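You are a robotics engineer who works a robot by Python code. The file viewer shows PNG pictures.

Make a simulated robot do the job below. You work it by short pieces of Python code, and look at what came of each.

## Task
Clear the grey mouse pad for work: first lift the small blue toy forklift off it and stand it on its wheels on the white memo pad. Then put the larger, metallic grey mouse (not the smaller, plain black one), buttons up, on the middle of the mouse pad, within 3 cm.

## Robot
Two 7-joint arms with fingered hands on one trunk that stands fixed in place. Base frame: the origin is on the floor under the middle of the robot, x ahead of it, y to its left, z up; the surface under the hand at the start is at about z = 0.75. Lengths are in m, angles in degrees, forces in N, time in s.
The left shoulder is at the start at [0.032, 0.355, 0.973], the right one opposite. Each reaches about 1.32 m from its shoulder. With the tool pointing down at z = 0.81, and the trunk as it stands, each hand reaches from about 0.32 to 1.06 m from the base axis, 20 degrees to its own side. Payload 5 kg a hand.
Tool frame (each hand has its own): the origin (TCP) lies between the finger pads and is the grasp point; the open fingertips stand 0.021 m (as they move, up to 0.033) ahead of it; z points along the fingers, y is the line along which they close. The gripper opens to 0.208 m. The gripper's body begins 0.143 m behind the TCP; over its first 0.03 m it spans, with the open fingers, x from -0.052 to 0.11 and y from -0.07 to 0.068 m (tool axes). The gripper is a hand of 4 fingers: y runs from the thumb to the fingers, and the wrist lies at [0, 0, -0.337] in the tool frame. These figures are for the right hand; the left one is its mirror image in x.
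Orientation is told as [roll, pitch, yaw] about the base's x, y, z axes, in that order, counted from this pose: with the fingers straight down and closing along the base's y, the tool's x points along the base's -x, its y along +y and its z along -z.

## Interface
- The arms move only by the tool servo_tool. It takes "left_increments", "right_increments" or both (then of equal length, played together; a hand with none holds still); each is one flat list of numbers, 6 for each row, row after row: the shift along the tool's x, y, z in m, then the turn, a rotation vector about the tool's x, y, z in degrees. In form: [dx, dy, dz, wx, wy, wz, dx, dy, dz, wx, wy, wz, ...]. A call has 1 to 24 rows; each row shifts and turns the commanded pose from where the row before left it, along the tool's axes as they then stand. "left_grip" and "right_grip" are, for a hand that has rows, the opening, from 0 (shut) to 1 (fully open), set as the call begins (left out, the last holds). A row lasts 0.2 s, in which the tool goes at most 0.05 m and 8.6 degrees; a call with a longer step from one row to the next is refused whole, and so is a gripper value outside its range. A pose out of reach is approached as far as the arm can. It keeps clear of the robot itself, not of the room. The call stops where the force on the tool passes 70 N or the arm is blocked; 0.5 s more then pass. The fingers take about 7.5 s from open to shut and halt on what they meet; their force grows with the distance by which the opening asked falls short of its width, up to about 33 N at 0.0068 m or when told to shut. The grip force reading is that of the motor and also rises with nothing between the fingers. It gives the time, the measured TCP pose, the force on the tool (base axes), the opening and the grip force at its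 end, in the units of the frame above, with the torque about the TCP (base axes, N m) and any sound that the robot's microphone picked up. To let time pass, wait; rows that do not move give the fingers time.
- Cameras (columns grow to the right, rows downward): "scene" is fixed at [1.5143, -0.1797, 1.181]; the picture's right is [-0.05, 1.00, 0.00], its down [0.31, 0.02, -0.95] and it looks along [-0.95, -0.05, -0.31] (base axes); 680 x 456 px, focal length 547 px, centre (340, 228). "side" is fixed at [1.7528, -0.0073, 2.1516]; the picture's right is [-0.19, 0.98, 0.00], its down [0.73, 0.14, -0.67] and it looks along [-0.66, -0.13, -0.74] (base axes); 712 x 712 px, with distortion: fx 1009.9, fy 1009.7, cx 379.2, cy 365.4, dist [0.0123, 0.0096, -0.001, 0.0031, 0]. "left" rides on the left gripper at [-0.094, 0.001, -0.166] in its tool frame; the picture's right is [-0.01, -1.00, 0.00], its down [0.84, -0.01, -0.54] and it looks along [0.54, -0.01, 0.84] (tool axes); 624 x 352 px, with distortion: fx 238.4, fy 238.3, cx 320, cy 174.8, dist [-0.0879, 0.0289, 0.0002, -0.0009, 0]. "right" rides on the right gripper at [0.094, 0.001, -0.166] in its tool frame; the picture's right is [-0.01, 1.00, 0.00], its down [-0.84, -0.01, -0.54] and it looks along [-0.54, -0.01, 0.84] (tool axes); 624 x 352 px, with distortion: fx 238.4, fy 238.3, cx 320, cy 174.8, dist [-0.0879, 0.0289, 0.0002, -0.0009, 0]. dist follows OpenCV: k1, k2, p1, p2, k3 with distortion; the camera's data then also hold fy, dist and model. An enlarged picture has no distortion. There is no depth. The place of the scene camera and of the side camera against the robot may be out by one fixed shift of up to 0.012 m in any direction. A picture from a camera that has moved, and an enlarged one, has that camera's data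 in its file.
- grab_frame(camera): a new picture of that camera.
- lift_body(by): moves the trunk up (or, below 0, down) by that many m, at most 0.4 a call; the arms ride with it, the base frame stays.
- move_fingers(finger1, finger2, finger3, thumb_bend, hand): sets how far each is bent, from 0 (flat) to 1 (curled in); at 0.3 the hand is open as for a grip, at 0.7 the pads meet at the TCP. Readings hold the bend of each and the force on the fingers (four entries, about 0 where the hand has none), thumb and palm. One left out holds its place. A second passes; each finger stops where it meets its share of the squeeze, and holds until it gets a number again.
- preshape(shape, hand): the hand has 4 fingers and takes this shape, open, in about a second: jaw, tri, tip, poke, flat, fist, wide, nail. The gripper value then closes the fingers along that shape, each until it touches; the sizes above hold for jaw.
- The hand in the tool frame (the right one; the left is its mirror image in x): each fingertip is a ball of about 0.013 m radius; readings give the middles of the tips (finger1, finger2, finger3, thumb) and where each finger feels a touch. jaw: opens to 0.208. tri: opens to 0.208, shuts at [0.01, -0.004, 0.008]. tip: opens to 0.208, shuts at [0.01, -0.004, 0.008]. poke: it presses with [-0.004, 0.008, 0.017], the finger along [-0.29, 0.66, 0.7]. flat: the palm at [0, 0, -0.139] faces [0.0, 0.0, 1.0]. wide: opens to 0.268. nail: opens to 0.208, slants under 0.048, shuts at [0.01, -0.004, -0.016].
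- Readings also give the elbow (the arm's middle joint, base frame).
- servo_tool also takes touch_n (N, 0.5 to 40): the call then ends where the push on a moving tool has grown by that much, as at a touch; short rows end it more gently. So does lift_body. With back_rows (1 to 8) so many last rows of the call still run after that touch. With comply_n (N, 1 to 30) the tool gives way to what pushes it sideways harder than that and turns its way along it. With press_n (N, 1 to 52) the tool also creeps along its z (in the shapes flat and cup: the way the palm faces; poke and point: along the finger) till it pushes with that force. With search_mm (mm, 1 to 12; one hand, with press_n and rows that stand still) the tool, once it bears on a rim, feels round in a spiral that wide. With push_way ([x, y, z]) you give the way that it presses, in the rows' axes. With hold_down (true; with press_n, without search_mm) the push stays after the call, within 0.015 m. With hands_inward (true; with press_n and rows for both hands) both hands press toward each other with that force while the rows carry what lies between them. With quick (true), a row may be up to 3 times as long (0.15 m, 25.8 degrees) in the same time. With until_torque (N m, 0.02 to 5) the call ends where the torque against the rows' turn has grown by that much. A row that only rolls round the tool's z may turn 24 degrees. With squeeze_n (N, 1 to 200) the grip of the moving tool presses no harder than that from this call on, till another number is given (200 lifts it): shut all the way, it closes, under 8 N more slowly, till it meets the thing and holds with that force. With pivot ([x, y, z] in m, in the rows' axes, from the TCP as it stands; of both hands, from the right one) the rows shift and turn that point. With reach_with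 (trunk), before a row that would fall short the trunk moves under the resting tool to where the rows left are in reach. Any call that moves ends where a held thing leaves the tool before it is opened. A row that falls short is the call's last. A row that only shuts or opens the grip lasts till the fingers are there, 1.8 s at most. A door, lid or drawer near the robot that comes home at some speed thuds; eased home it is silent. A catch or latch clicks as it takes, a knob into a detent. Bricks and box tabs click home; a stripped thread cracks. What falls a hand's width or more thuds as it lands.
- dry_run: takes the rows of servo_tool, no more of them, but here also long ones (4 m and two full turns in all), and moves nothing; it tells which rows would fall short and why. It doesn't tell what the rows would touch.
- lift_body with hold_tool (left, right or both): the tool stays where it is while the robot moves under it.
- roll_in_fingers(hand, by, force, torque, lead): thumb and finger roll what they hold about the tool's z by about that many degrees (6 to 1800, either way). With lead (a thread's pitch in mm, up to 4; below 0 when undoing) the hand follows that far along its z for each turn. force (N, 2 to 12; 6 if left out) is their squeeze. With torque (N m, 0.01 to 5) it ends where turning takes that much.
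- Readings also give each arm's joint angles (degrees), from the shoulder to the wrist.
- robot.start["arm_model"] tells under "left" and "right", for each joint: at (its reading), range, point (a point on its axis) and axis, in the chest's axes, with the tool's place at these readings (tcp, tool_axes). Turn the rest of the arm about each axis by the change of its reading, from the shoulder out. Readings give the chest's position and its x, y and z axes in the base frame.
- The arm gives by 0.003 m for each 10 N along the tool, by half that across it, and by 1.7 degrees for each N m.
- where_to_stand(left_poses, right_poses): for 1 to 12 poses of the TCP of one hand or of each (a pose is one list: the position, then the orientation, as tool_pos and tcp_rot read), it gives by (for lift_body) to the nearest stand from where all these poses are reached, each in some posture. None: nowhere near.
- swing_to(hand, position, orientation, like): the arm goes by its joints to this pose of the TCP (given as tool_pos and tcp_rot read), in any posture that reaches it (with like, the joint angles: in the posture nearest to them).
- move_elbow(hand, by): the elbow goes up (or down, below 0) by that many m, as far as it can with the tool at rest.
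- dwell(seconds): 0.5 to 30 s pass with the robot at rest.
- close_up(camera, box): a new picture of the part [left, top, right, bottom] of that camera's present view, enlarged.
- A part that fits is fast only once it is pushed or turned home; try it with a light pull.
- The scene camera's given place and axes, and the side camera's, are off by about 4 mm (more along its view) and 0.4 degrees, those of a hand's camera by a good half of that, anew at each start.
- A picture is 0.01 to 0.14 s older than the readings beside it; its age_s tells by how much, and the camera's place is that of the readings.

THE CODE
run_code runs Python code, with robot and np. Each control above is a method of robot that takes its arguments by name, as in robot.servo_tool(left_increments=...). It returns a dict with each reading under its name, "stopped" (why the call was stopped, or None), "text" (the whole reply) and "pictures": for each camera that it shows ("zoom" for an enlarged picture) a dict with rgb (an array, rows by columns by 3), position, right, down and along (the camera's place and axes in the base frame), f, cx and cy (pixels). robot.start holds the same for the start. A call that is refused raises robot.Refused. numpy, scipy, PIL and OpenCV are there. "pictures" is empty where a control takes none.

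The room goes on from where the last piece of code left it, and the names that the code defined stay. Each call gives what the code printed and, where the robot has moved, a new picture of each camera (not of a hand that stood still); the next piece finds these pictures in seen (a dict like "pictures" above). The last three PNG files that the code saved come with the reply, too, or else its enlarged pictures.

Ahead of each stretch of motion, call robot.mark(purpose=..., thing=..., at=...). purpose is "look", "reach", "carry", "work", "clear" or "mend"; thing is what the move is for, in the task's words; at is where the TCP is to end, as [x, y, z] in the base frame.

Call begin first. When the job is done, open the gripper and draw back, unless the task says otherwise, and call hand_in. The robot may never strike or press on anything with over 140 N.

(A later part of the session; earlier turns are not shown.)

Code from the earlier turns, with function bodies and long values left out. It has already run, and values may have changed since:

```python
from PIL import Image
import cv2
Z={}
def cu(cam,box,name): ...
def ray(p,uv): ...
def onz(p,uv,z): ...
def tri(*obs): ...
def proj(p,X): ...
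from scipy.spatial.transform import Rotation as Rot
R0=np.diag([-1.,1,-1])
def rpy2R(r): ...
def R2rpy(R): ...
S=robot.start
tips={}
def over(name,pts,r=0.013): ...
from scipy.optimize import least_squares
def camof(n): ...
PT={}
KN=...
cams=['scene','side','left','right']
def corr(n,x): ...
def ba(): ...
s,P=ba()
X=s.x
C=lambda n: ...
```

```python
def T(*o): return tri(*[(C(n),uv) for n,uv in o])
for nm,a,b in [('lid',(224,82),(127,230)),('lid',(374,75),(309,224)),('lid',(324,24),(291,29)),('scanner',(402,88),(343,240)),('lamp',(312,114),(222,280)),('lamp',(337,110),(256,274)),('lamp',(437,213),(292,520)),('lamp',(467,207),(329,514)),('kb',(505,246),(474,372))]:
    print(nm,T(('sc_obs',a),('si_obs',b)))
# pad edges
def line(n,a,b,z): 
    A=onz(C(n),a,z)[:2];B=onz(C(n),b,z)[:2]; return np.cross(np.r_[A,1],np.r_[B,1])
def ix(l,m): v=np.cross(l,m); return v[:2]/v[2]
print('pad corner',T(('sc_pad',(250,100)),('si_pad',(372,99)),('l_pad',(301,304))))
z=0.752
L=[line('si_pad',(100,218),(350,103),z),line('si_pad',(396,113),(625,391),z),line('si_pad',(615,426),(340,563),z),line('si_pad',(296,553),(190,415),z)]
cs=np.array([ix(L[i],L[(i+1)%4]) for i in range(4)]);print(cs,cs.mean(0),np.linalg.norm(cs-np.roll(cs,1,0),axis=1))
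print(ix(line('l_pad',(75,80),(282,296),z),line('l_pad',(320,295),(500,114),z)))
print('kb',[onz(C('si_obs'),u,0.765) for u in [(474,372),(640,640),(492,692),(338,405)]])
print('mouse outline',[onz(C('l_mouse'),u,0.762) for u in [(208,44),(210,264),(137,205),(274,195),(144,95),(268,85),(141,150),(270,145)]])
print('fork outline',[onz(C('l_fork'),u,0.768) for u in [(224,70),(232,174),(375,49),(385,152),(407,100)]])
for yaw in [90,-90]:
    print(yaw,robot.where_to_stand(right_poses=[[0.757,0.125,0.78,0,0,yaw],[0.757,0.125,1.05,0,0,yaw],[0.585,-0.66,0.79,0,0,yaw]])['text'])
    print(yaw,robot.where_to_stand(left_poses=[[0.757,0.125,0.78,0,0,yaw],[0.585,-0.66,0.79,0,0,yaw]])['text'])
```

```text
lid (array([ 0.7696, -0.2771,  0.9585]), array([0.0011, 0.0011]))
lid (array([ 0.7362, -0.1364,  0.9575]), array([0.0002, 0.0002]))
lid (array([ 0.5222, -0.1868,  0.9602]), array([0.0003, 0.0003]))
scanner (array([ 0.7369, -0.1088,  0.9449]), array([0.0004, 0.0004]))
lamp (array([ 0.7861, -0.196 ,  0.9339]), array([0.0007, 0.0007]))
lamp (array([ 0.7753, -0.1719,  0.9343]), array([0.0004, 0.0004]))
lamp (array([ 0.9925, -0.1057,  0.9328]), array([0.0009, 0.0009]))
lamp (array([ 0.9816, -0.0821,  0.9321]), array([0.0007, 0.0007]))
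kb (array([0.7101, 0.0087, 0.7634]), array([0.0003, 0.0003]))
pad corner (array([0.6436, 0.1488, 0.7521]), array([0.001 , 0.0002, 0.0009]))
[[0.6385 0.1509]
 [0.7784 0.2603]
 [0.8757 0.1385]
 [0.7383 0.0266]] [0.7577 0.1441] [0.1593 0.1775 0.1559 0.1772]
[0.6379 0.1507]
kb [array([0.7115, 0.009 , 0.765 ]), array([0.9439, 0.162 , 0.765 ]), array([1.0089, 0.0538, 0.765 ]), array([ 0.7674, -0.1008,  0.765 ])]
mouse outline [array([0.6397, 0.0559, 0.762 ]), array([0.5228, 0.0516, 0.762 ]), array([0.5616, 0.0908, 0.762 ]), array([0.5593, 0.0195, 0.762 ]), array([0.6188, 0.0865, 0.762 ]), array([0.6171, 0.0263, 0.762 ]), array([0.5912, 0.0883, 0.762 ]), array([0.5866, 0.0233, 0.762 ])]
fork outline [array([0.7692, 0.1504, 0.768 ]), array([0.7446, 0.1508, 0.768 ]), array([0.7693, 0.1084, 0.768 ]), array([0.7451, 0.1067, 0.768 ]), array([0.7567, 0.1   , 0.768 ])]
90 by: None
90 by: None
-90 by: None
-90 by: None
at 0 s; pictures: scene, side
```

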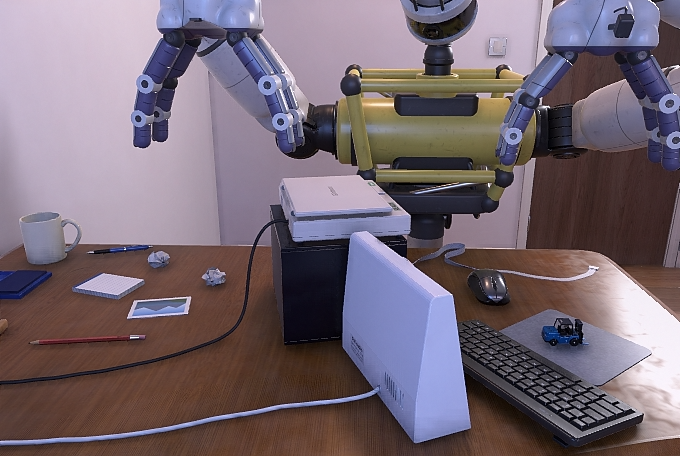

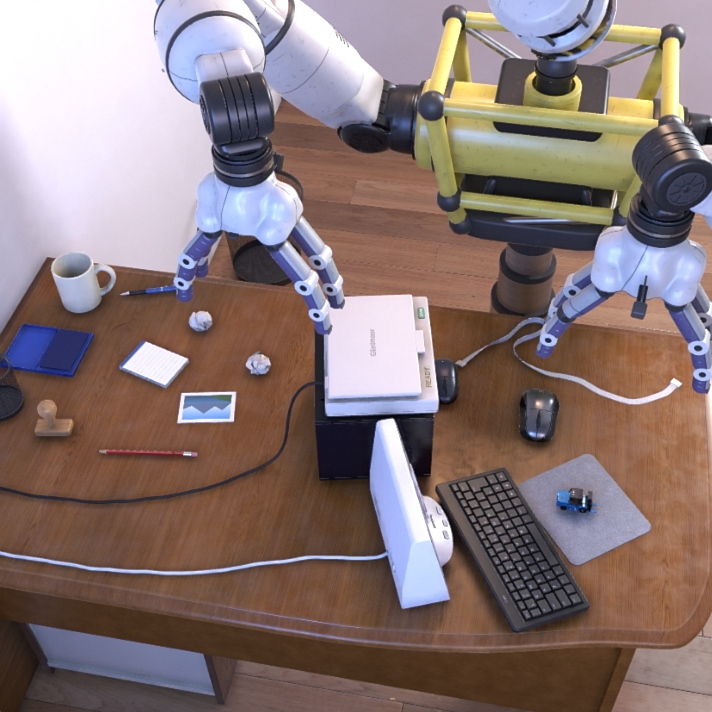

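```python
for pose in [[0.757,0.125,0.78,0,0,90],[0.757,0.125,0.78,0,0,-90],[0.757,0.125,0.9,0,0,90],[0.757,0.125,1.05,0,0,90],[0.70,0.05,1.03,0,0,90],[0.585,-0.66,0.79,0,0,90],[0.585,-0.66,0.79,0,0,-90],[0.585,-0.66,0.79,0,0,0]]:
    r=robot.where_to_stand(right_poses=[pose]); print(pose,r['text'])
AM=S['arm_model']
def fk(h,q,cp=None,ca=None):
    cp=np.array(S['chest position'] if cp is None else cp); ca=np.array(S['chest axes'] if ca is None else ca).T
    m=AM[h]; R=np.eye(3);t=np.zeros(3);pts=[]
    for i in range(7):
        p=np.array(m['point'][i]);a=np.array(m['axis'][i]);a=a/np.linalg.norm(a)
        pts.append(R@p+t)
        Q=Rot.from_rotvec(a*np.radians(q[i]-m['at'][i])).as_matrix()
        t=R@(p-Q@p)+t;R=R@Q
    tcp=R@np.array(m['tcp'])+t; Rt=R@np.array(m['tool_axes']).T
    return cp+ca@tcp,ca@Rt,np.array(pts)@ca.T+cp
for h in ['left','right']:
    p,R,pts=fk(h,S[h+'_joint angles']);print(p,R2rpy(R));print(pts)
    print(np.linalg.norm(pts[3]-pts[1]),np.linalg.norm(pts[5]-pts[3]))
```

```text
[0.757, 0.125, 0.78, 0, 0, 90] by: 0.1
[0.757, 0.125, 0.78, 0, 0, -90] by: 0.1
[0.757, 0.125, 0.9, 0, 0, 90] by: None
[0.757, 0.125, 1.05, 0, 0, 90] by: None
[0.7, 0.05, 1.03, 0, 0, 90] by: 0.1
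[0.585, -0.66, 0.79, 0, 0, 90] by: 0.0
[0.585, -0.66, 0.79, 0, 0, -90] by: 0.0
[0.585, -0.66, 0.79, 0, 0, 0] by: 0.0
[0.6537 0.1643 1.0321] [ 0.0496 -0.0334 -7.0995]
[[0.0309 0.2695 0.9732]
 [0.0309 0.3562 0.9732]
 [0.1593 0.422  1.024 ]
 [0.4691 0.5434 1.1576]
 [0.5489 0.434  1.2332]
 [0.6535 0.1641 1.3693]
 [0.6535 0.1641 1.3142]]
0.5110139120827752 0.47186258424703276
[ 0.6628 -0.4057  1.0555] [ 0.0142  0.0321 -7.0334]
[[ 0.0309 -0.2677  0.9732]
 [ 0.0309 -0.3544  0.9732]
 [ 0.0845 -0.4384  1.0892]
 [ 0.2415 -0.6151  1.3589]
 [ 0.3842 -0.5626  1.3889]
 [ 0.6629 -0.4057  1.3927]
 [ 0.663  -0.4057  1.3378]]
0.510989188791481 0.47182060661452024
at 0 s; pictures: scene, side
```

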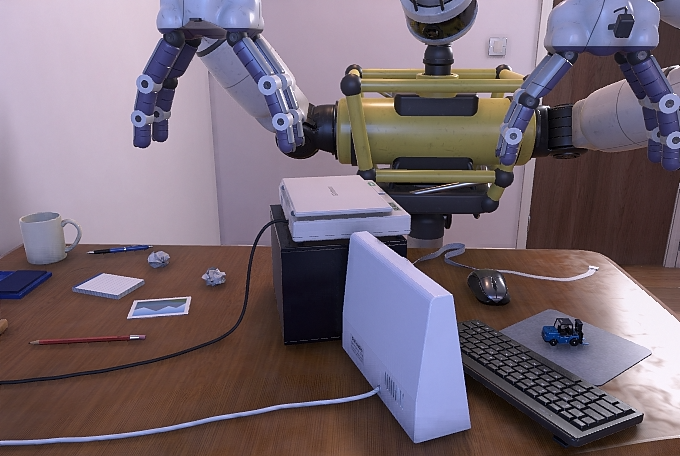

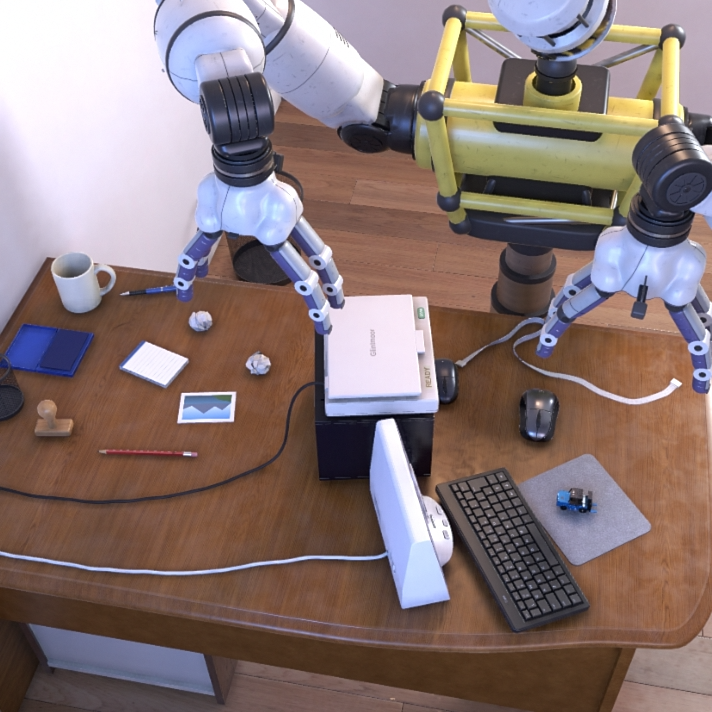

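```python
cu('side',[0,0,400,400],'si_wall')
print([onz(C('side'),u,0.0) for u in [(270,120),(310,130),(265,275)]],[onz(C('side'),u,0.75) for u in [(50,258),(0,335),(712,340)]])
def ik(h,p,R,q0,w=1e-3,cp=None,ca=None):
    rg=np.array(AM[h]['range'])
    q0=np.clip(q0,rg[:,0]+.1,rg[:,1]-.1)
    def f(q):
        a,B,_=fk(h,q,cp,ca); return np.r_[a-p,0.3*Rot.from_matrix(B@R.T).as_rotvec(),w*np.radians(q-q0)]
    s=least_squares(f,q0,bounds=(rg[:,0],rg[:,1]),max_nfev=60,x_scale=57.)
    return s.x,np.linalg.norm(s.fun[:6])
rng=np.random.default_rng(0)
np.set_printoptions(precision=3)
for yaw in [90,-90]:
  for pos in [[0.757,0.13,0.78],[0.72,0.1,1.03],[0.585,-0.66,0.79]]:
    for q0 in [[110,10,60,70,60,90,0],[110,10,60,70,-100,-90,0]]:
        q,e=ik('right',np.array(pos),rpy2R([0,0,yaw]),np.array(q0,float)); print(yaw,pos,q.round(),round(e,4),fk('right',q)[2][3])
def rows_between(poses):
    out=[]
    for (p0,Ra),(p1,Rb) in zip(poses[:-1],poses[1:]):
        out+=list(Ra.T@(p1-p0))+list(Rot.from_matrix(Ra.T@Rb).as_rotvec(degrees=True))
    return [float(v) for v in out]
st=(np.array(S['right_tool_pos']),rpy2R(S['right_tcp_rot']))
print(robot.dry_run(right_increments=rows_between([st,(np.array([0.7,-0.25,1.05]),rpy2R([0,0,30])),(np.array([0.72,-0.12,1.05]),rpy2R([0,0,60])),(np.array([0.757,0.13,0.8]),rpy2R([0,0,90]))]))['text'])
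```

```text
si_wall (712, 712, 3) {'position': array([ 1.7528, -0.0073,  2.1516]), 'right': array([-0.1879,  0.9822,  0.    ]), 'down': array([ 0.7273,  0.1392, -0.6721]), 'along': array([-0.6601, -0.1263, -0.7405]), 'f': 1794.5, 'cx': 674.9, 'cy': 649.0, 'age_s': 0.025}
[array([-1.2958, -1.0028,  0.    ]), array([-1.2609, -0.8423,  0.    ]), array([-0.4757, -0.8005,  0.    ])] [array([ 0.3343, -0.9784,  0.75  ]), array([ 0.5623, -0.984 ,  0.75  ]), array([0.3238, 0.3664, 0.75  ])]
90 [0.757, 0.13, 0.78] [102. -23. 147.   2.  52. 108.  26.] 0.1362 [ 0.506 -0.174  1.023]
90 [0.757, 0.13, 0.78] [ 106.  -23.  147.   14. -125. -103.  172.] 0.2151 [ 0.502 -0.174  1.054]
90 [0.72, 0.1, 1.03] [120. -23. 147.   2.  57. 115.  29.] 0.1081 [ 0.468 -0.174  1.167]
90 [0.72, 0.1, 1.03] [ 127.  -23.  147.   20. -124. -115.  172.] 0.2018 [ 0.442 -0.174  1.217]
90 [0.585, -0.66, 0.79] [109. -22.  90. 106.  74.  91. -84.] 0.0 [ 0.498 -0.197  1.106]
90 [0.585, -0.66, 0.79] [  94.  -20.   74.  106.  -96. -106.   93.] 0.0 [ 0.521 -0.211  0.996]
-90 [0.757, 0.13, 0.78] [106. -23. 147.  14.  55. 103. 172.] 0.2151 [ 0.502 -0.174  1.054]
-90 [0.757, 0.13, 0.78] [ 102.  -23.  147.    2. -128. -108.   26.] 0.1361 [ 0.506 -0.174  1.023]
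-90 [0.72, 0.1, 1.03] [127. -23. 147.  20.  56. 115. 172.] 0.2018 [ 0.442 -0.174  1.217]
-90 [0.72, 0.1, 1.03] [ 120.  -23.  147.    2. -123. -115.   29.] 0.108 [ 0.468 -0.174  1.167]
-90 [0.585, -0.66, 0.79] [ 97. -21.  77. 106.  82. 103.  94.] 0.0 [ 0.518 -0.206  1.019]
-90 [0.585, -0.66, 0.79] [ 103.  -22.   84.  106. -102.  -97.  -85.] 0.0 [ 0.509 -0.199  1.062]
right hand would fall short: row 1, 2, 3 (row 1: joint 2 at its end (1 is at the shoulder); short by 0.025 m and 5.0 degrees; the last pose is in reach with the trunk moved by 0.15 m; with reach_with the robot looks for a place from which the rows are in reach)
right fingertips at the last pose, as now bent (base frame): [[0.64, 0.102, 0.791], [0.64, 0.16, 0.791], [0.872, 0.16, 0.79], [0.873, 0.102, 0.791]]
at 0 s; pictures: scene, side, si_wall.png
```

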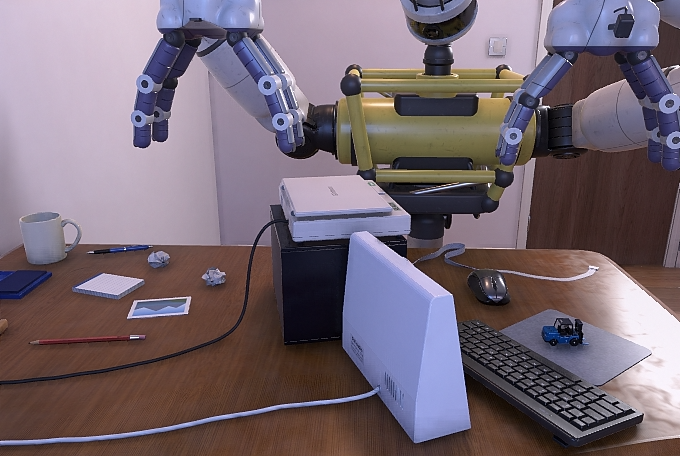

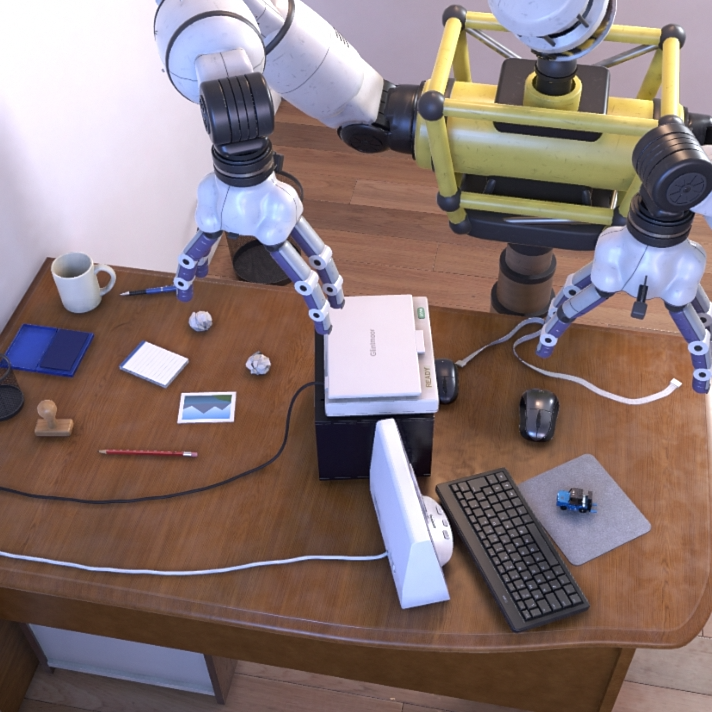

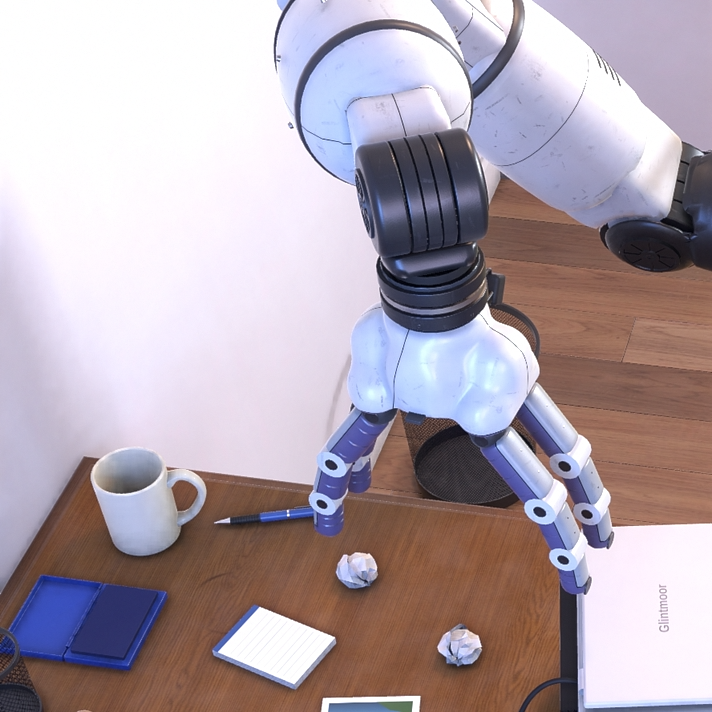

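```python
for dz in [0,0.1]:
 cp=np.array(S['chest position'])+[0,0,dz]
 for yaw in [90,-90]:
  for pos in [[0.757,0.13,0.78],[0.757,0.13,0.9],[0.70,0.06,1.03],[0.66,-0.3,1.05],[0.585,-0.66,0.79]]:
    for q0 in [[130,10,-130,70,-40,90,-yaw]]:
        q,e=ik('right',np.array(pos),rpy2R([0,0,yaw]),np.array(q0,float),cp=cp); print(dz,yaw,pos,q.round(),round(e,4),fk('right',q,cp)[2][3])
print(fk('right',[157.9,33.3,-141.9,87.4,-40.6,90.7,126.4]))
```

```text
0 90 [0.757, 0.13, 0.78] [ 133.  -20. -147.   60.  -14.   69.   41.] 0.0 [ 0.411 -0.161  1.254]
0 90 [0.757, 0.13, 0.9] [ 138.  -20. -147.   53.  -11.   80.   39.] 0.0 [ 0.387 -0.159  1.284]
0 90 [0.7, 0.06, 1.03] [ 151.  -14. -147.   62.   -6.   85.   36.] 0.0 [ 0.314 -0.211  1.374]
0 90 [0.66, -0.3, 1.05] [ 160.   21. -147.   88.  -29.   84.   30.] 0.0 [ 0.243 -0.52   1.408]
0 90 [0.585, -0.66, 0.79] [ 155.   71. -147.  106.  -73.   89.   25.] 0.0 [ 0.145 -0.83   1.123]
0 -90 [0.757, 0.13, 0.78] [ 143.   -5. -147.  101.   25.   16.  172.] 0.2042 [ 0.378 -0.29   1.342]
0 -90 [0.757, 0.13, 0.9] [ 143.   -4. -147.   78.    8.   52.  172.] 0.214 [ 0.38  -0.297  1.342]
0 -90 [0.7, 0.06, 1.03] [ 152.   -3. -147.   73.    1.   73.  172.] 0.2144 [ 0.317 -0.307  1.393]
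0 -90 [0.66, -0.3, 1.05] [ 151.   20. -147.   70.  -24.   96.  172.] 0.1749 [ 0.313 -0.512  1.369]
0 -90 [0.585, -0.66, 0.79] [ 147.   65. -147.   86.  -58.   91.  172.] 0.1254 [ 0.192 -0.809  1.141]
0.1 90 [0.757, 0.13, 0.78] [ 127.  -20. -147.   63.  -19.   61.   44.] 0.0 [ 0.439 -0.16   1.311]
0.1 90 [0.757, 0.13, 0.9] [ 134.  -20. -147.   59.  -14.   70.   41.] 0.0 [ 0.406 -0.161  1.361]
0.1 90 [0.7, 0.06, 1.03] [ 149.  -14. -147.   71.   -8.   74.   37.] 0.0 [ 0.328 -0.214  1.464]
0.1 90 [0.66, -0.3, 1.05] [ 157.   24. -147.   97.  -35.   74.   34.] 0.0 [ 0.268 -0.543  1.485]
0.1 90 [0.585, -0.66, 0.79] [ 147.   74. -147.  108.  -79.   82.   27.] 0.0 [ 0.152 -0.838  1.186]
0.1 -90 [0.757, 0.13, 0.78] [ 139.  -10. -147.  107.   35.    0.  172.] 0.1937 [ 0.395 -0.242  1.414]
0.1 -90 [0.757, 0.13, 0.9] [ 139.   -3. -147.   91.   14.   32.  172.] 0.2063 [ 0.402 -0.311  1.422]
0.1 -90 [0.7, 0.06, 1.03] [ 149.   -0. -147.   84.    4.   57.  172.] 0.2098 [ 0.341 -0.333  1.479]
0.1 -90 [0.66, -0.3, 1.05] [ 147.   25. -147.   78.  -25.   86.  172.] 0.1852 [ 0.332 -0.554  1.435]
0.1 -90 [0.585, -0.66, 0.79] [ 139.   69. -147.   88.  -61.   82.  172.] 0.1235 [ 0.193 -0.823  1.198]
(array([ 0.663, -0.406,  1.056]), array([[-0.992,  0.122, -0.001],
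       [ 0.122,  0.992,  0.   ],
       [ 0.001,  0.   , -1.   ]]), array([[ 0.031, -0.268,  0.973],
       [ 0.031, -0.354,  0.973],
       [ 0.085, -0.438,  1.089],
       [ 0.242, -0.615,  1.359],
       [ 0.384, -0.562,  1.389],
       [ 0.663, -0.406,  1.393],
       [ 0.663, -0.406,  1.338]]))
at 0 s; pictures: none, as the robot has not moved
```

```python
qs=np.array(S['right_joint angles'])
def tiltR(yaw,t): return Rot.from_euler('x',t,degrees=True).as_matrix()@rpy2R([0,0,yaw])
def swing_eval(qa,qb,n=13,pr=False):
    Pp=[fk('right',qa+(qb-qa)*u) for u in np.linspace(0,1,n)]
    a,b=Pp[0][0],Pp[-1][0];d=b-a
    dev=[];
    for p,R,pts in Pp:
        u=np.clip((p-a)@d/(d@d+1e-9),0,1);dev.append(np.linalg.norm(p-a-u*d))
        if pr: print(p,'z',R[:,2],'elb',pts[3],'wr',pts[5])
    return max(dev),min(a[2],b[2])-min(p[0][2] for p in Pp)
for t in [0,10,15,20]:
    for pos in [[0.757,0.13,0.78],[0.757,0.13,0.9],[0.74,0.09,1.04]]:
        q,e=ik('right',np.array(pos),tiltR(90,t),np.array([130,-10,-125,70,-20,80,40.])); print(t,pos,q.round(),round(e,4),fk('right',q)[2][[3,5]].ravel())
q,e=ik('right',np.array([0.74,0.09,1.04]),tiltR(90,15),np.array([130,-10,-125,70,-20,80,40.]))
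print(swing_eval(qs,q,pr=True))
sl=(np.array(S['left_tool_pos']),rpy2R(S['left_tcp_rot']))
la=(np.array([0.56,0.42,0.98]),rpy2R([0,0,0]))
print(robot.dry_run(left_increments=rows_between([sl,la,la]),right_increments=rows_between([st,st,(np.array([0.757,0.13,0.78]),tiltR(90,15))]))['text'])
```

```text
0 [0.757, 0.13, 0.78] [ 129.  -15. -136.   60.  -28.   71.   48.] 0.0 [ 0.44  -0.199  1.237  0.757  0.13   1.117]
0 [0.757, 0.13, 0.9] [ 133.  -15. -133.   53.  -27.   82.   46.] 0.0 [ 0.419 -0.198  1.267  0.757  0.13   1.237]
0 [0.74, 0.09, 1.04] [ 139.  -12. -131.   47.  -25.   94.   43.] 0.0 [ 0.389 -0.219  1.311  0.74   0.09   1.377]
10 [0.757, 0.13, 0.78] [ 129.   -8. -134.   68.  -26.   62.   46.] 0.0 [ 0.449 -0.258  1.251  0.757  0.071  1.112]
10 [0.757, 0.13, 0.9] [ 134.   -8. -131.   61.  -24.   72.   46.] 0.0 [ 0.424 -0.259  1.285  0.757  0.071  1.232]
10 [0.74, 0.09, 1.04] [ 140.   -5. -128.   56.  -22.   84.   44.] 0.0 [ 0.39  -0.283  1.329  0.74   0.031  1.372]
15 [0.757, 0.13, 0.78] [ 129.   -4. -133.   72.  -26.   57.   45.] 0.0 [ 0.454 -0.288  1.252  0.757  0.043  1.106]
15 [0.757, 0.13, 0.9] [ 134.   -4. -130.   65.  -23.   68.   45.] 0.0 [ 0.428 -0.29   1.288  0.757  0.043  1.226]
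15 [0.74, 0.09, 1.04] [ 140.   -1. -127.   60.  -21.   80.   44.] 0.0 [ 0.392 -0.314  1.333  0.74   0.003  1.366]
20 [0.757, 0.13, 0.78] [ 128.   -1. -132.   75.  -25.   53.   44.] 0.0 [ 0.46  -0.319  1.249  0.757  0.015  1.097]
20 [0.757, 0.13, 0.9] [ 133.   -1. -129.   69.  -22.   63.   44.] 0.0 [ 0.432 -0.32   1.287  0.757  0.015  1.217]
20 [0.74, 0.09, 1.04] [ 140.    2. -126.   64.  -20.   75.   43.] 0.0 [ 0.394 -0.345  1.333  0.74  -0.025  1.357]
[ 0.663 -0.406  1.056] z [-0.001  0.    -1.   ] elb [ 0.241 -0.615  1.359] wr [ 0.663 -0.406  1.393]
[ 0.635 -0.571  1.102] z [ 0.135  0.173 -0.976] elb [ 0.136 -0.708  1.327] wr [ 0.589 -0.629  1.431]
[ 0.595 -0.697  1.089] z [ 0.263  0.361 -0.895] elb [ 0.057 -0.783  1.251] wr [ 0.506 -0.818  1.391]
[ 0.576 -0.766  1.029] z [ 0.355  0.547 -0.758] elb [ 0.02  -0.835  1.147] wr [ 0.457 -0.95   1.285]
[ 0.597 -0.768  0.953] z [ 0.381  0.715 -0.587] elb [ 0.035 -0.861  1.038] wr [ 0.469 -1.009  1.151]
[ 0.653 -0.704  0.893] z [ 0.327  0.848 -0.417] elb [ 0.097 -0.861  0.949] wr [ 0.543 -0.99   1.034]
[ 0.721 -0.586  0.871] z [ 0.199  0.936 -0.29 ] elb [ 0.192 -0.833  0.898] wr [ 0.654 -0.901  0.969]
[ 0.774 -0.433  0.886] z [ 0.024  0.97  -0.243] elb [ 0.3   -0.782  0.895] wr [ 0.765 -0.76   0.968]
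[ 0.794 -0.271  0.924] z [-0.153  0.944 -0.294] elb [ 0.396 -0.71   0.942] wr [ 0.845 -0.589  1.023]
[ 0.783 -0.123  0.962] z [-0.279  0.855 -0.437] elb [ 0.463 -0.622  1.028] wr [ 0.877 -0.411  1.109]
[ 0.757 -0.009  0.988] z [-0.309  0.706 -0.638] elb [ 0.485 -0.524  1.135] wr [ 0.861 -0.247  1.203]
[0.738 0.062 1.007] z [-0.214  0.502 -0.838] elb [ 0.46  -0.419  1.244] wr [ 0.81  -0.107  1.29 ]
[0.74 0.09 1.04] z [ 0.     0.259 -0.966] elb [ 0.392 -0.314  1.333] wr [0.74  0.003 1.366]
(np.float64(0.382014542258347), np.float64(0.16921827703808912))
right hand would fall short: row 2 (row 2: joint 2 at its end (1 is at the shoulder); short by 0.354 m and 57.0 degrees; another posture of the arm reaches the last pose; with reach_with the robot looks for a place from which the rows are in reach)
left fingertips at the last pose, as now bent (base frame): [[0.588, 0.537, 0.972], [0.53, 0.537, 0.972], [0.53, 0.303, 0.973], [0.588, 0.303, 0.972]]
right fingertips at the last pose, as now bent (base frame): [[0.64, 0.105, 0.763], [0.64, 0.161, 0.778], [0.872, 0.161, 0.778], [0.873, 0.105, 0.764]]
at 0 s; pictures: scene, side
```

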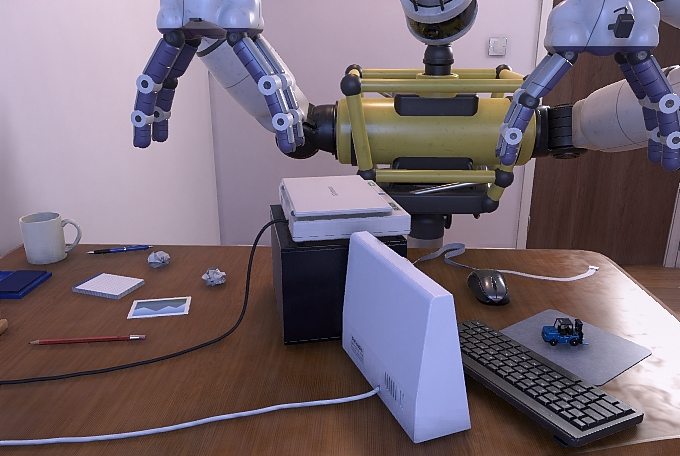

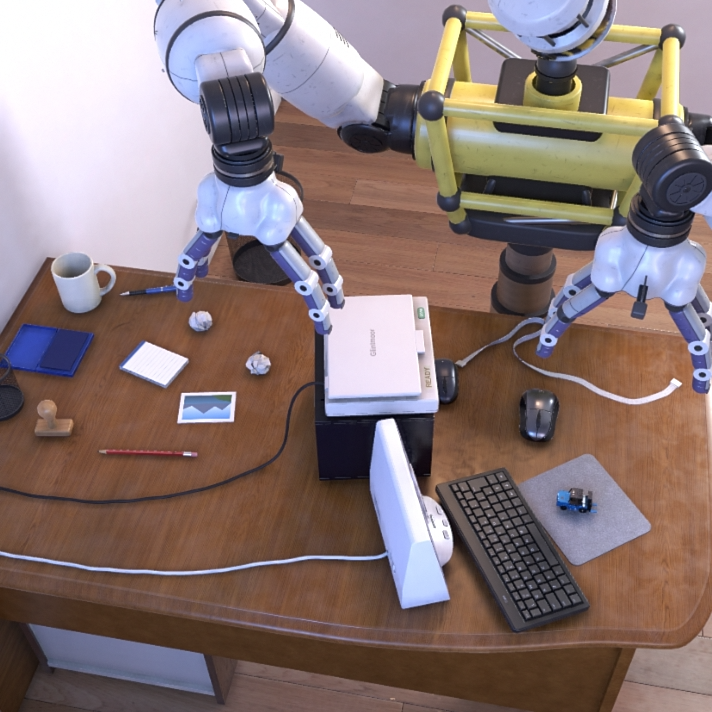

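```python
from scipy.optimize import minimize
import time
m=AM['right'];PP=np.array(m['point']);AX=np.array(m['axis']);AX/=np.linalg.norm(AX,axis=1)[:,None]
def fkb(Q,cp=None,ca=None):
    cp=np.array(S['chest position'] if cp is None else cp); ca=np.array(S['chest axes'] if ca is None else ca).T
    n=len(Q);R=np.tile(np.eye(3),(n,1,1));t=np.zeros((n,3));pts=[]
    for i in range(7):
        pts.append(R@PP[i]+t)
        M=Rot.from_rotvec(np.radians(Q[:,i]-m['at'][i])[:,None]*AX[i]).as_matrix()
        t=np.einsum('nij,nj->ni',R,PP[i]-M@PP[i])+t;R=R@M
    return (R@np.array(m['tcp'])+t)@ca.T+cp, ca@R@np.array(m['tool_axes']).T, np.stack(pts,1)@ca.T+cp
pe=np.array([0.75,0.10,1.05]);Re=tiltR(90,12)
rg=np.array(m['range'])
def path(qa,qm,qe,n=12):
    u=np.linspace(0,1,n)[:,None]; return np.r_[qa+(qm-qa)*u,qm+(qe-qm)*u[1:]]
def cost(x,qa):
    Q=path(qa,x[:7],x[7:]);p,R,pts=fkb(Q)
    L=np.linalg.norm(np.diff(p,axis=0),axis=1).sum()
    A=Rot.from_matrix(R[:-1].transpose(0,2,1)@R[1:]).magnitude().sum()
    c=L+0.1*A+0.0002*np.linalg.norm(np.diff(Q,axis=0),axis=1).sum()
    c+=300*(np.maximum(0,1.04-p[:,2])**2).sum()+300*(np.maximum(0,-0.82-pts[:,5,1])**2).sum()
    c+=2000*(((p[-1]-pe)**2).sum()+0.1*Rot.from_matrix(R[-1]@Re.T).magnitude()**2)
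    return c
best=[]
for q1 in [0,60,120]:
    x0=np.r_[q1,90,50-q1,115,-70,90,80,q]
    s=minimize(lambda x:cost(x*50,qs),x0/50,bounds=[((a+5)/50,(b-5)/50) for a,b in np.r_[rg,rg]],method='L-BFGS-B',options=dict(maxiter=300))
    best.append((s.fun,s.x*50));print(s.fun,(s.x*50).round())
xb=min(best,key=lambda b:b[0])[1]
print(swing_eval(qs,xb[:7],7,True));print(swing_eval(xb[:7],xb[7:],9,True));print(R2rpy(fk('right',xb[:7])[1]))
print([onz(C('si_wall'),u,0.0) for u in [(380,480),(402,420)]])
```

```text
1.12395631014831 [ 36. 105. -25. 134.   2.   5.  50. 111.  -2. -65.  53. -82. 109.  62.]
1.1234465547582324 [ 37. 106. -26. 135.   3.   5.  49. 110.  -2. -64.  53. -83. 110.  62.]
1.1234061231311332 [ 37. 106. -26. 135.   3.   5.  50. 110.  -2. -64.  53. -84. 110.  62.]
[ 0.663 -0.406  1.056] z [-0.001  0.    -1.   ] elb [ 0.241 -0.615  1.359] wr [ 0.663 -0.406  1.393]
[ 0.655 -0.422  1.049] z [ 0.144  0.228 -0.963] elb [ 0.167 -0.669  1.352] wr [ 0.606 -0.499  1.374]
[ 0.65  -0.426  1.049] z [ 0.302  0.441 -0.845] elb [ 0.099 -0.719  1.325] wr [ 0.548 -0.574  1.334]
[ 0.648 -0.422  1.055] z [ 0.455  0.603 -0.656] elb [ 0.044 -0.762  1.281] wr [ 0.495 -0.625  1.276]
[ 0.649 -0.413  1.064] z [ 0.586  0.688 -0.429] elb [ 0.005 -0.799  1.224] wr [ 0.451 -0.645  1.209]
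[ 0.648 -0.401  1.068] z [ 0.686  0.695 -0.217] elb [-0.013 -0.828  1.161] wr [ 0.417 -0.635  1.141]
[ 0.644 -0.379  1.06 ] z [ 0.756  0.651 -0.068] elb [-0.011 -0.848  1.096] wr [ 0.389 -0.599  1.083]
(np.float64(0.024786789649877516), np.float64(0.0067430888308492865))
[ 0.644 -0.379  1.06 ] z [ 0.756  0.651 -0.068] elb [-0.011 -0.848  1.096] wr [ 0.389 -0.599  1.083]
[ 0.671 -0.377  1.103] z [0.632 0.772 0.067] elb [ 0.052 -0.864  0.998] wr [ 0.457 -0.638  1.08 ]
[ 0.701 -0.351  1.114] z [0.478 0.871 0.11 ] elb [ 0.143 -0.851  0.925] wr [ 0.539 -0.645  1.077]
[ 0.735 -0.293  1.105] z [0.312 0.948 0.058] elb [ 0.25  -0.808  0.887] wr [ 0.63  -0.612  1.086]
[ 0.766 -0.206  1.087] z [ 0.146  0.986 -0.086] elb [ 0.356 -0.739  0.887] wr [ 0.716 -0.539  1.116]
[ 0.783 -0.106  1.066] z [ 0.002  0.952 -0.307] elb [ 0.446 -0.648  0.923] wr [ 0.783 -0.427  1.169]
[ 0.786 -0.013  1.046] z [-0.086  0.814 -0.574] elb [ 0.507 -0.541  0.987] wr [ 0.814 -0.287  1.239]
[0.774 0.058 1.037] z [-0.087  0.56  -0.824] elb [ 0.529 -0.422  1.065] wr [ 0.804 -0.131  1.314]
[0.75 0.1  1.05] z [ 0.001  0.209 -0.978] elb [ 0.51  -0.3    1.141] wr [0.749 0.029 1.38 ]
(np.float64(0.08728262646871686), np.float64(0.013571934811532183))
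[ 83.487 -52.871 -44.072]
[array([-0.467, -0.967,  0.   ]), array([-0.631, -0.975,  0.   ])]
at 0 s; pictures: none, as the robot has not moved
```

```python
HP=np.array([[sx*0.045,sy*0.13,0.02] for sx in(-1,1) for sy in(-1,1)]+[[0.11,0,-0.15]])
def cost(x,qa):
    Q=path(qa,x[:7],x[7:]);p,R,pts=fkb(Q)
    L=np.linalg.norm(np.diff(p,axis=0),axis=1).sum()
    A=Rot.from_matrix(R[:-1].transpose(0,2,1)@R[1:]).magnitude().sum()
    c=L+0.3*A+0.0002*np.linalg.norm(np.diff(Q,axis=0),axis=1).sum()
    hz=p[:,2:3]+R[:,2,:]@HP.T
    c+=300*(np.maximum(0,1.015-hz)**2).sum()+300*(np.maximum(0,-0.82-pts[:,5,1])**2).sum()
    e=pts[:,3]; c+=300*(np.maximum(0,np.minimum(1.0-e[:,2],e[:,0]-0.15))**2).sum()
    c+=300*(np.maximum(0,1.19-e[-1,2])**2)
    c+=2000*(((p[-1]-pe)**2).sum()+0.1*Rot.from_matrix(R[-1]@Re.T).magnitude()**2)
    return c
def plan(qa):
  best=[]
  for q1 in [0,60,120]:
    x0=np.r_[q1,90,50-q1,115,-70,90,80,[140,-1,-127,60,-21,80,44]]
    s=minimize(lambda x:cost(x*50,qa),x0/50,bounds=[((a+6)/50,(b-6)/50) for a,b in np.r_[rg,rg]],method='L-BFGS-B',options=dict(maxiter=500))
    best.append((s.fun,s.x*50));print(s.fun,(s.x*50).round())
  xb=min(best,key=lambda b:b[0])[1]
  print(swing_eval(qa,xb[:7],7,True));print(swing_eval(xb[:7],xb[7:],9,True));print(R2rpy(fk('right',xb[:7])[1]))
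  return xb
xb=plan(qs)
```

```text
1.9816568746008307 [ 84.  87. -22. 134. -60.  84. 104. 123.   0. -92.  53. -58.  97.  57.]
1.9816591171050664 [ 84.  87. -22. 134. -60.  84. 105. 123.   0. -91.  53. -58.  97.  57.]
1.9816581243891924 [ 84.  87. -22. 134. -60.  84. 104. 123.   0. -92.  53. -58.  97.  57.]
[ 0.663 -0.406  1.056] z [-0.001  0.    -1.   ] elb [ 0.241 -0.615  1.359] wr [ 0.663 -0.406  1.393]
[ 0.595 -0.517  1.111] z [ 0.154  0.028 -0.988] elb [ 0.111 -0.691  1.349] wr [ 0.543 -0.526  1.444]
[ 0.528 -0.582  1.121] z [ 0.287  0.097 -0.953] elb [ 0.009 -0.756  1.288] wr [ 0.431 -0.615  1.442]
[ 0.485 -0.597  1.104] z [ 0.399  0.193 -0.896] elb [-0.047 -0.808  1.196] wr [ 0.35  -0.662  1.406]
[ 0.467 -0.563  1.085] z [ 0.486  0.3   -0.821] elb [-0.047 -0.843  1.101] wr [ 0.303 -0.664  1.361]
[ 0.46  -0.491  1.081] z [ 0.544  0.397 -0.739] elb [ 0.002 -0.862  1.028] wr [ 0.277 -0.625  1.33 ]
[ 0.445 -0.397  1.091] z [ 0.578  0.469 -0.667] elb [ 0.08  -0.862  1.   ] wr [ 0.25  -0.555  1.316]
(np.float64(0.19913157375655083), np.float64(0.0))
[ 0.445 -0.397  1.091] z [ 0.578  0.469 -0.667] elb [ 0.08  -0.862  1.   ] wr [ 0.25  -0.555  1.316]
[ 0.502 -0.367  1.116] z [ 0.457  0.599 -0.657] elb [ 0.176 -0.844  0.995] wr [ 0.348 -0.569  1.337]
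[ 0.561 -0.319  1.129] z [ 0.321  0.677 -0.663] elb [ 0.267 -0.807  1.005] wr [ 0.453 -0.547  1.353]
[ 0.615 -0.253  1.131] z [ 0.185  0.7   -0.69 ] elb [ 0.347 -0.752  1.03 ] wr [ 0.553 -0.489  1.363]
[ 0.66  -0.176  1.122] z [ 0.067  0.673 -0.737] elb [ 0.411 -0.683  1.065] wr [ 0.637 -0.403  1.371]
[ 0.693 -0.094  1.105] z [-0.018  0.601 -0.799] elb [ 0.457 -0.602  1.108] wr [ 0.7   -0.297  1.375]
[ 0.717 -0.018  1.083] z [-0.062  0.493 -0.868] elb [ 0.483 -0.512  1.153] wr [ 0.738 -0.184  1.376]
[0.735 0.048 1.062] z [-0.056  0.358 -0.932] elb [ 0.487 -0.417  1.194] wr [ 0.754 -0.073  1.376]
[0.75 0.1  1.05] z [ 0.001  0.209 -0.978] elb [ 0.472 -0.321  1.229] wr [0.749 0.029 1.38 ]
(np.float64(0.08882407089237507), np.float64(0.0))
[ -6.28  -47.839  47.508]
at 0 s; pictures: none, as the robot has not moved
```

```python
from scipy.interpolate import BSpline
from scipy.spatial.transform import Slerp
last=dict(S)
def pose(h): return np.array(last[h+'_tool_pos']),rpy2R(last[h+'_tcp_rot'])
def curve(ctrl,Ra,Rb,n=None,vmax=0.045,wmax=7.5,rot_span=(0,1),ease=0.25):
    ctrl=np.array(ctrl,float);k=min(2,len(ctrl)-1)
    kn=np.r_[[0]*k,np.linspace(0,1,len(ctrl)-k+1),[1]*k]
    pts=BSpline(kn,ctrl,k)(np.linspace(0,1,600)); s=np.r_[0,np.cumsum(np.linalg.norm(np.diff(pts,axis=0),axis=1))]+np.linspace(0,1e-9,600)
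    sl_=Slerp([0,1],Rot.from_matrix([Ra,Rb]))
    tt=np.linspace(0,1,400);v=np.minimum(1,np.minimum(tt,1-tt)/ease+0.1);cs=np.cumsum(v);cs=(cs-cs[0])/(cs[-1]-cs[0])
    for N in ([n] if n else range(2,80)):
        u=np.interp(np.linspace(0,1,N+1),tt,cs)
        p=np.stack([np.interp(u*s[-1],s,pts[:,i]) for i in range(3)],1)
        R=sl_(np.clip((u-rot_span[0])/(rot_span[1]-rot_span[0]),0,1))
        if np.linalg.norm(np.diff(p,axis=0),axis=1).max()<=vmax and np.degrees((R[:-1].inv()*R[1:]).magnitude().max())<=wmax: break
    return list(zip(p,R.as_matrix()))
def upd(r,show=None):
    last.update(r)
    for h in (show or []):
        print(h,'t',r.get('time'),'stopped',r['stopped'],{k[len(h)+1:]:v for k,v in r.items() if k.startswith(h+'_')})
    return r
print('shelf',onz(C('left'),(28,100),0),onz(C('left'),(60,200),0))
pl=curve([sl[0],[0.645,0.42,1.0]],sl[1],rpy2R([0,0,0]),n=9)
lead=(np.array([0.575,-0.50,1.095]),rpy2R([2,-12,10]))
pr=curve([st[0],lead[0]],st[1],lead[1],n=9)
print(np.array(rows_between(pl)).reshape(-1,6))
d=robot.dry_run(left_increments=rows_between(pl),right_increments=rows_between(pr));print(d['text'])
ql,e=ik('right',lead[0],lead[1],qs);print(ql,e)
xb=plan(ql)
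```

```text
shelf [0.614 1.698 0.   ] [-0.024  2.027  0.   ]
[[ 0.002  0.012  0.001  0.004  0.005 -0.328]
 [ 0.004  0.027  0.003  0.01   0.011 -0.774]
 [ 0.005  0.035  0.004  0.013  0.015 -1.003]
 [ 0.005  0.036  0.004  0.013  0.015 -1.003]
 [ 0.004  0.036  0.004  0.013  0.015 -1.003]
 [ 0.003  0.036  0.004  0.013  0.015 -1.003]
 [ 0.003  0.036  0.004  0.013  0.015 -1.003]
 [ 0.002  0.027  0.003  0.01   0.011 -0.764]
 [ 0.001  0.011  0.001  0.004  0.005 -0.318]]
every row is in reach
left fingertips at the last pose, as now bent (base frame): [[0.673, 0.537, 0.992], [0.615, 0.537, 0.992], [0.615, 0.303, 0.992], [0.673, 0.303, 0.992]]
right fingertips at the last pose, as now bent (base frame): [[0.529, -0.39, 1.084], [0.584, -0.38, 1.096], [0.627, -0.608, 1.088], [0.571, -0.619, 1.077]]
[ -7.058 127.107  38.869 101.509 -50.485  91.779 112.466] 2.471179261042281e-06
1.6340378707375862 [ 88.  83. -30. 128. -62.  87.  95. 120.   0. -85.  53. -64.  99.  59.]
1.634037189470401 [ 88.  83. -30. 128. -62.  88.  95. 120.   0. -85.  53. -64.  99.  59.]
1.633226151496428 [ 86.  87. -30. 129. -60.  82.  94. 121.   0. -88.  53. -61.  98.  58.]
[ 0.575 -0.5    1.095] z [ 0.199  0.07  -0.978] elb [ 0.115 -0.747  1.29 ] wr [ 0.508 -0.524  1.425]
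[ 0.535 -0.558  1.104] z [ 0.304  0.112 -0.946] elb [ 0.037 -0.785  1.248] wr [ 0.432 -0.596  1.423]
[ 0.505 -0.586  1.096] z [ 0.393  0.181 -0.901] elb [-0.013 -0.817  1.186] wr [ 0.372 -0.647  1.4  ]
[ 0.49  -0.582  1.081] z [ 0.464  0.266 -0.845] elb [-0.03  -0.841  1.117] wr [ 0.333 -0.671  1.366]
[ 0.487 -0.548  1.072] z [ 0.511  0.356 -0.783] elb [-0.015 -0.857  1.056] wr [ 0.315 -0.668  1.335]
[ 0.488 -0.49   1.072] z [ 0.534  0.437 -0.724] elb [ 0.025 -0.864  1.014] wr [ 0.308 -0.638  1.316]
[ 0.483 -0.418  1.082] z [ 0.539  0.498 -0.68 ] elb [ 0.08  -0.862  0.999] wr [ 0.301 -0.586  1.311]
(np.float64(0.11829240084888308), np.float64(0.01073912346834649))
[ 0.483 -0.418  1.082] z [ 0.539  0.498 -0.68 ] elb [ 0.08  -0.862  0.999] wr [ 0.301 -0.586  1.311]
[ 0.542 -0.385  1.101] z [ 0.435  0.604 -0.668] elb [ 0.176 -0.844  0.996] wr [ 0.395 -0.589  1.327]
[ 0.6   -0.335  1.111] z [ 0.317  0.665 -0.676] elb [ 0.266 -0.807  1.007] wr [ 0.493 -0.56   1.339]
[ 0.651 -0.269  1.112] z [ 0.198  0.682 -0.704] elb [ 0.346 -0.752  1.03 ] wr [ 0.584 -0.499  1.349]
[ 0.692 -0.192  1.106] z [ 0.093  0.654 -0.751] elb [ 0.411 -0.683  1.064] wr [ 0.66  -0.413  1.359]
[ 0.72  -0.11   1.093] z [ 0.013  0.586 -0.811] elb [ 0.458 -0.603  1.104] wr [ 0.716 -0.308  1.367]
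[ 0.738 -0.032  1.077] z [-0.033  0.483 -0.875] elb [ 0.485 -0.513  1.145] wr [ 0.749 -0.194  1.372]
[0.747 0.039 1.061] z [-0.038  0.354 -0.935] elb [ 0.492 -0.418  1.184] wr [ 0.759 -0.08   1.376]
[0.75 0.1  1.05] z [ 0.001  0.209 -0.978] elb [ 0.479 -0.321  1.217] wr [0.749 0.029 1.38 ]
(np.float64(0.09163046902546831), np.float64(0.0))
[ -7.068 -46.775  52.383]
at 0 s; pictures: scene, side
```

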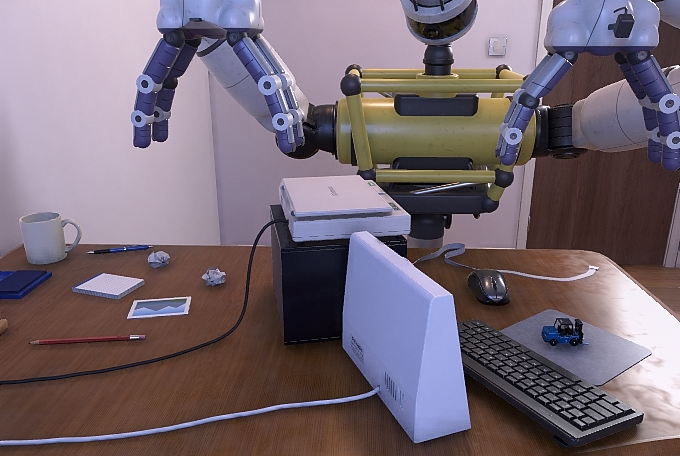

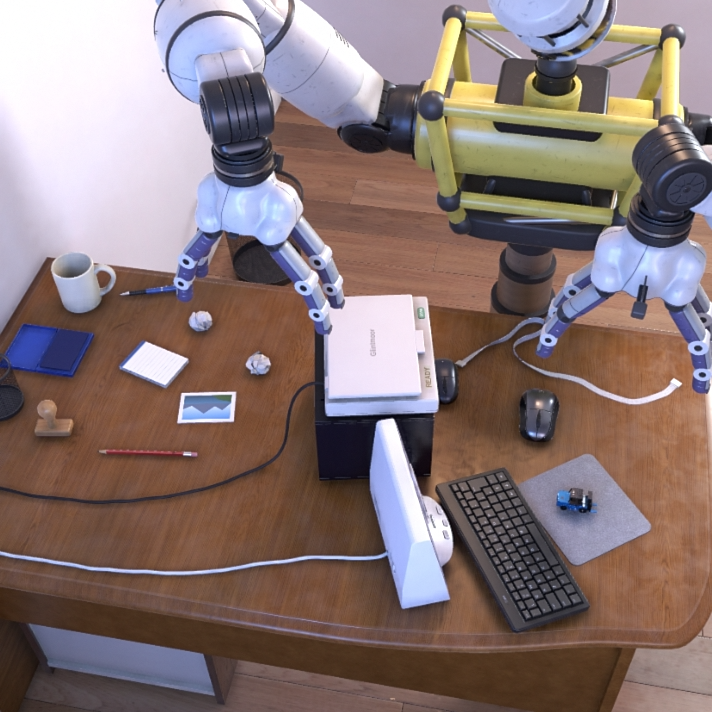

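```python
L=lambda a:[float(v) for v in a]
robot.mark(purpose='reach',thing='small blue toy forklift',at=[0.757,0.156,0.788])
r=upd(robot.servo_tool(left_increments=rows_between(pl),right_increments=rows_between(pr),left_grip=0.52,right_grip=0.25),['right','left'])
def safe(qa,qb):
    p,R,pts=fkb(qa+(qb-qa)*np.linspace(0,1,15)[:,None],last['chest position'],last['chest axes'])
    return p[:,2].min()>1.02 and pts[:,5,1].min()>-0.82
for qt in [xb[:7],xb[7:]]:
    qa=np.array(last['right_joint angles'])
    if r['stopped'] or not safe(qa,qt): print('not safe');break
    p,R,_=fk('right',qt)
    try:
        r=upd(robot.swing_to(hand='right',position=L(p),orientation=L(R2rpy(R)),like=L(qt)),['right'])
    except robot.Refused as ex:
        print('refused',ex);break
print(r['text'])
```

```text
right t 2.5 stopped None {'tool_pos': [0.5775, -0.5, 1.0946], 'tcp_rot': [1.9, -11.8, 10.1], 'force': [0.1, 0.0, 0.0], 'wrist_torque': [0.04, 0.0, 0.0], 'opening': 0.0569, 'finger_force': 0.0, 'shape': 'jaw', 'bend': [0.6, 0.6, 0.6, 0.59], 'finger forces': [0.0, 0.1, 0.0, 0.0, 0.1, 0.0], 'fingertips': [[0.029, 0.0402, 0.0077], [-0.0292, 0.0397, 0.0082], [-0.0285, -0.04, 0.008], [0.0289, -0.0411, 0.0078]], 'joint angles': [-8.2, 126.7, 40.3, 101.3, -51.1, 92.4, 112.8], 'elbow': [0.1207, -0.7503, 1.2859]}
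left t 2.5 stopped None {'tool_pos': [0.6453, 0.4214, 1.0001], 'tcp_rot': [-0.5, 0.3, 0.2], 'force': [0.8, 0.5, 0.8], 'wrist_torque': [0.04, 0.02, -0.01], 'opening': 0.108, 'finger_force': 0.1, 'shape': 'jaw', 'bend': [0.49, 0.49, 0.49, 0.49], 'finger forces': [0.1, 0.0, 0.0, 0.0, 0.0, 0.0], 'fingertips': [[-0.0294, 0.0663, 0.0081], [0.0287, 0.0663, 0.0082], [0.0293, -0.0668, 0.0086], [-0.0287, -0.0663, 0.0091]], 'joint angles': [130.6, 50.4, -100.2, 95.1, -63.5, 106.6, -43.1], 'elbow': [0.3138, 0.7243, 1.1856]}
right t 6.5 stopped None {'tool_pos': [0.4828, -0.4159, 1.0833], 'tcp_rot': [-7.1, -46.7, 52.1], 'force': [-0.2, -0.1, 0.9], 'wrist_torque': [-0.03, 0.03, 0.03], 'opening': 0.0524, 'finger_force': 0.0, 'shape': 'jaw', 'bend': [0.6, 0.6, 0.6, 0.6], 'finger forces': [0.0, 0.0, 0.1, 0.0, 0.0, 0.1], 'fingertips': [[0.0293, 0.0375, 0.0081], [-0.0287, 0.0382, 0.0074], [-0.029, -0.0381, 0.0078], [0.0296, -0.0387, 0.0084]], 'joint angles': [42.0, 123.7, -6.9, 129.2, -33.8, 53.4, 66.4], 'elbow': [-0.1151, -0.7821, 1.2146]}
refused it found no way there; nothing moved
time: 6.5
left_tool_pos: [0.6455, 0.4215, 1.0002]
left_tcp_rot: [-0.4, 0.3, 0.2]
left_force: [0.1, 0.4, 0.8]
left_wrist_torque: [-0.01, -0.03, -0.01]
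left_opening: 0.108
left_finger_force: 0.0
left_shape: jaw
left_bend: [0.49, 0.49, 0.49, 0.49]
left_finger forces: [0.0, 0.1, 0.1, 0.0, 0.1, 0.0]
left_fingertips: [[-0.0294, 0.0663, 0.0081], [0.0287, 0.0663, 0.0082], [0.0293, -0.0668, 0.0086], [-0.0287, -0.0663, 0.0091]]
left_joint angles: [130.6, 50.3, -100.2, 95.1, -63.5, 106.7, -43.1]
left_elbow: [0.3138, 0.7243, 1.1856]
right_tool_pos: [0.4828, -0.4159, 1.0833]
right_tcp_rot: [-7.1, -46.7, 52.1]
right_force: [-0.2, -0.1, 0.9]
right_wrist_torque: [-0.03, 0.03, 0.03]
right_opening: 0.0524
right_finger_force: 0.0
right_shape: jaw
right_bend: [0.6, 0.6, 0.6, 0.6]
right_finger forces: [0.0, 0.0, 0.1, 0.0, 0.0, 0.1]
right_fingertips: [[0.0293, 0.0375, 0.0081], [-0.0287, 0.0382, 0.0074], [-0.029, -0.0381, 0.0078], [0.0296, -0.0387, 0.0084]]
right_joint angles: [42.0, 123.7, -6.9, 129.2, -33.8, 53.4, 66.4]
right_elbow: [-0.1151, -0.7821, 1.2146]
trunk travel left (down, up): [-0.352, 0.269]
chest position: [0.0125, -0.0003, 0.9741]
chest axes: [[0.9989, 0.0, -0.047], [-0.0001, 1.0, -0.0001], [0.047, 0.0001, 0.9989]]
at 7 s; pictures: scene, right, left, side
```

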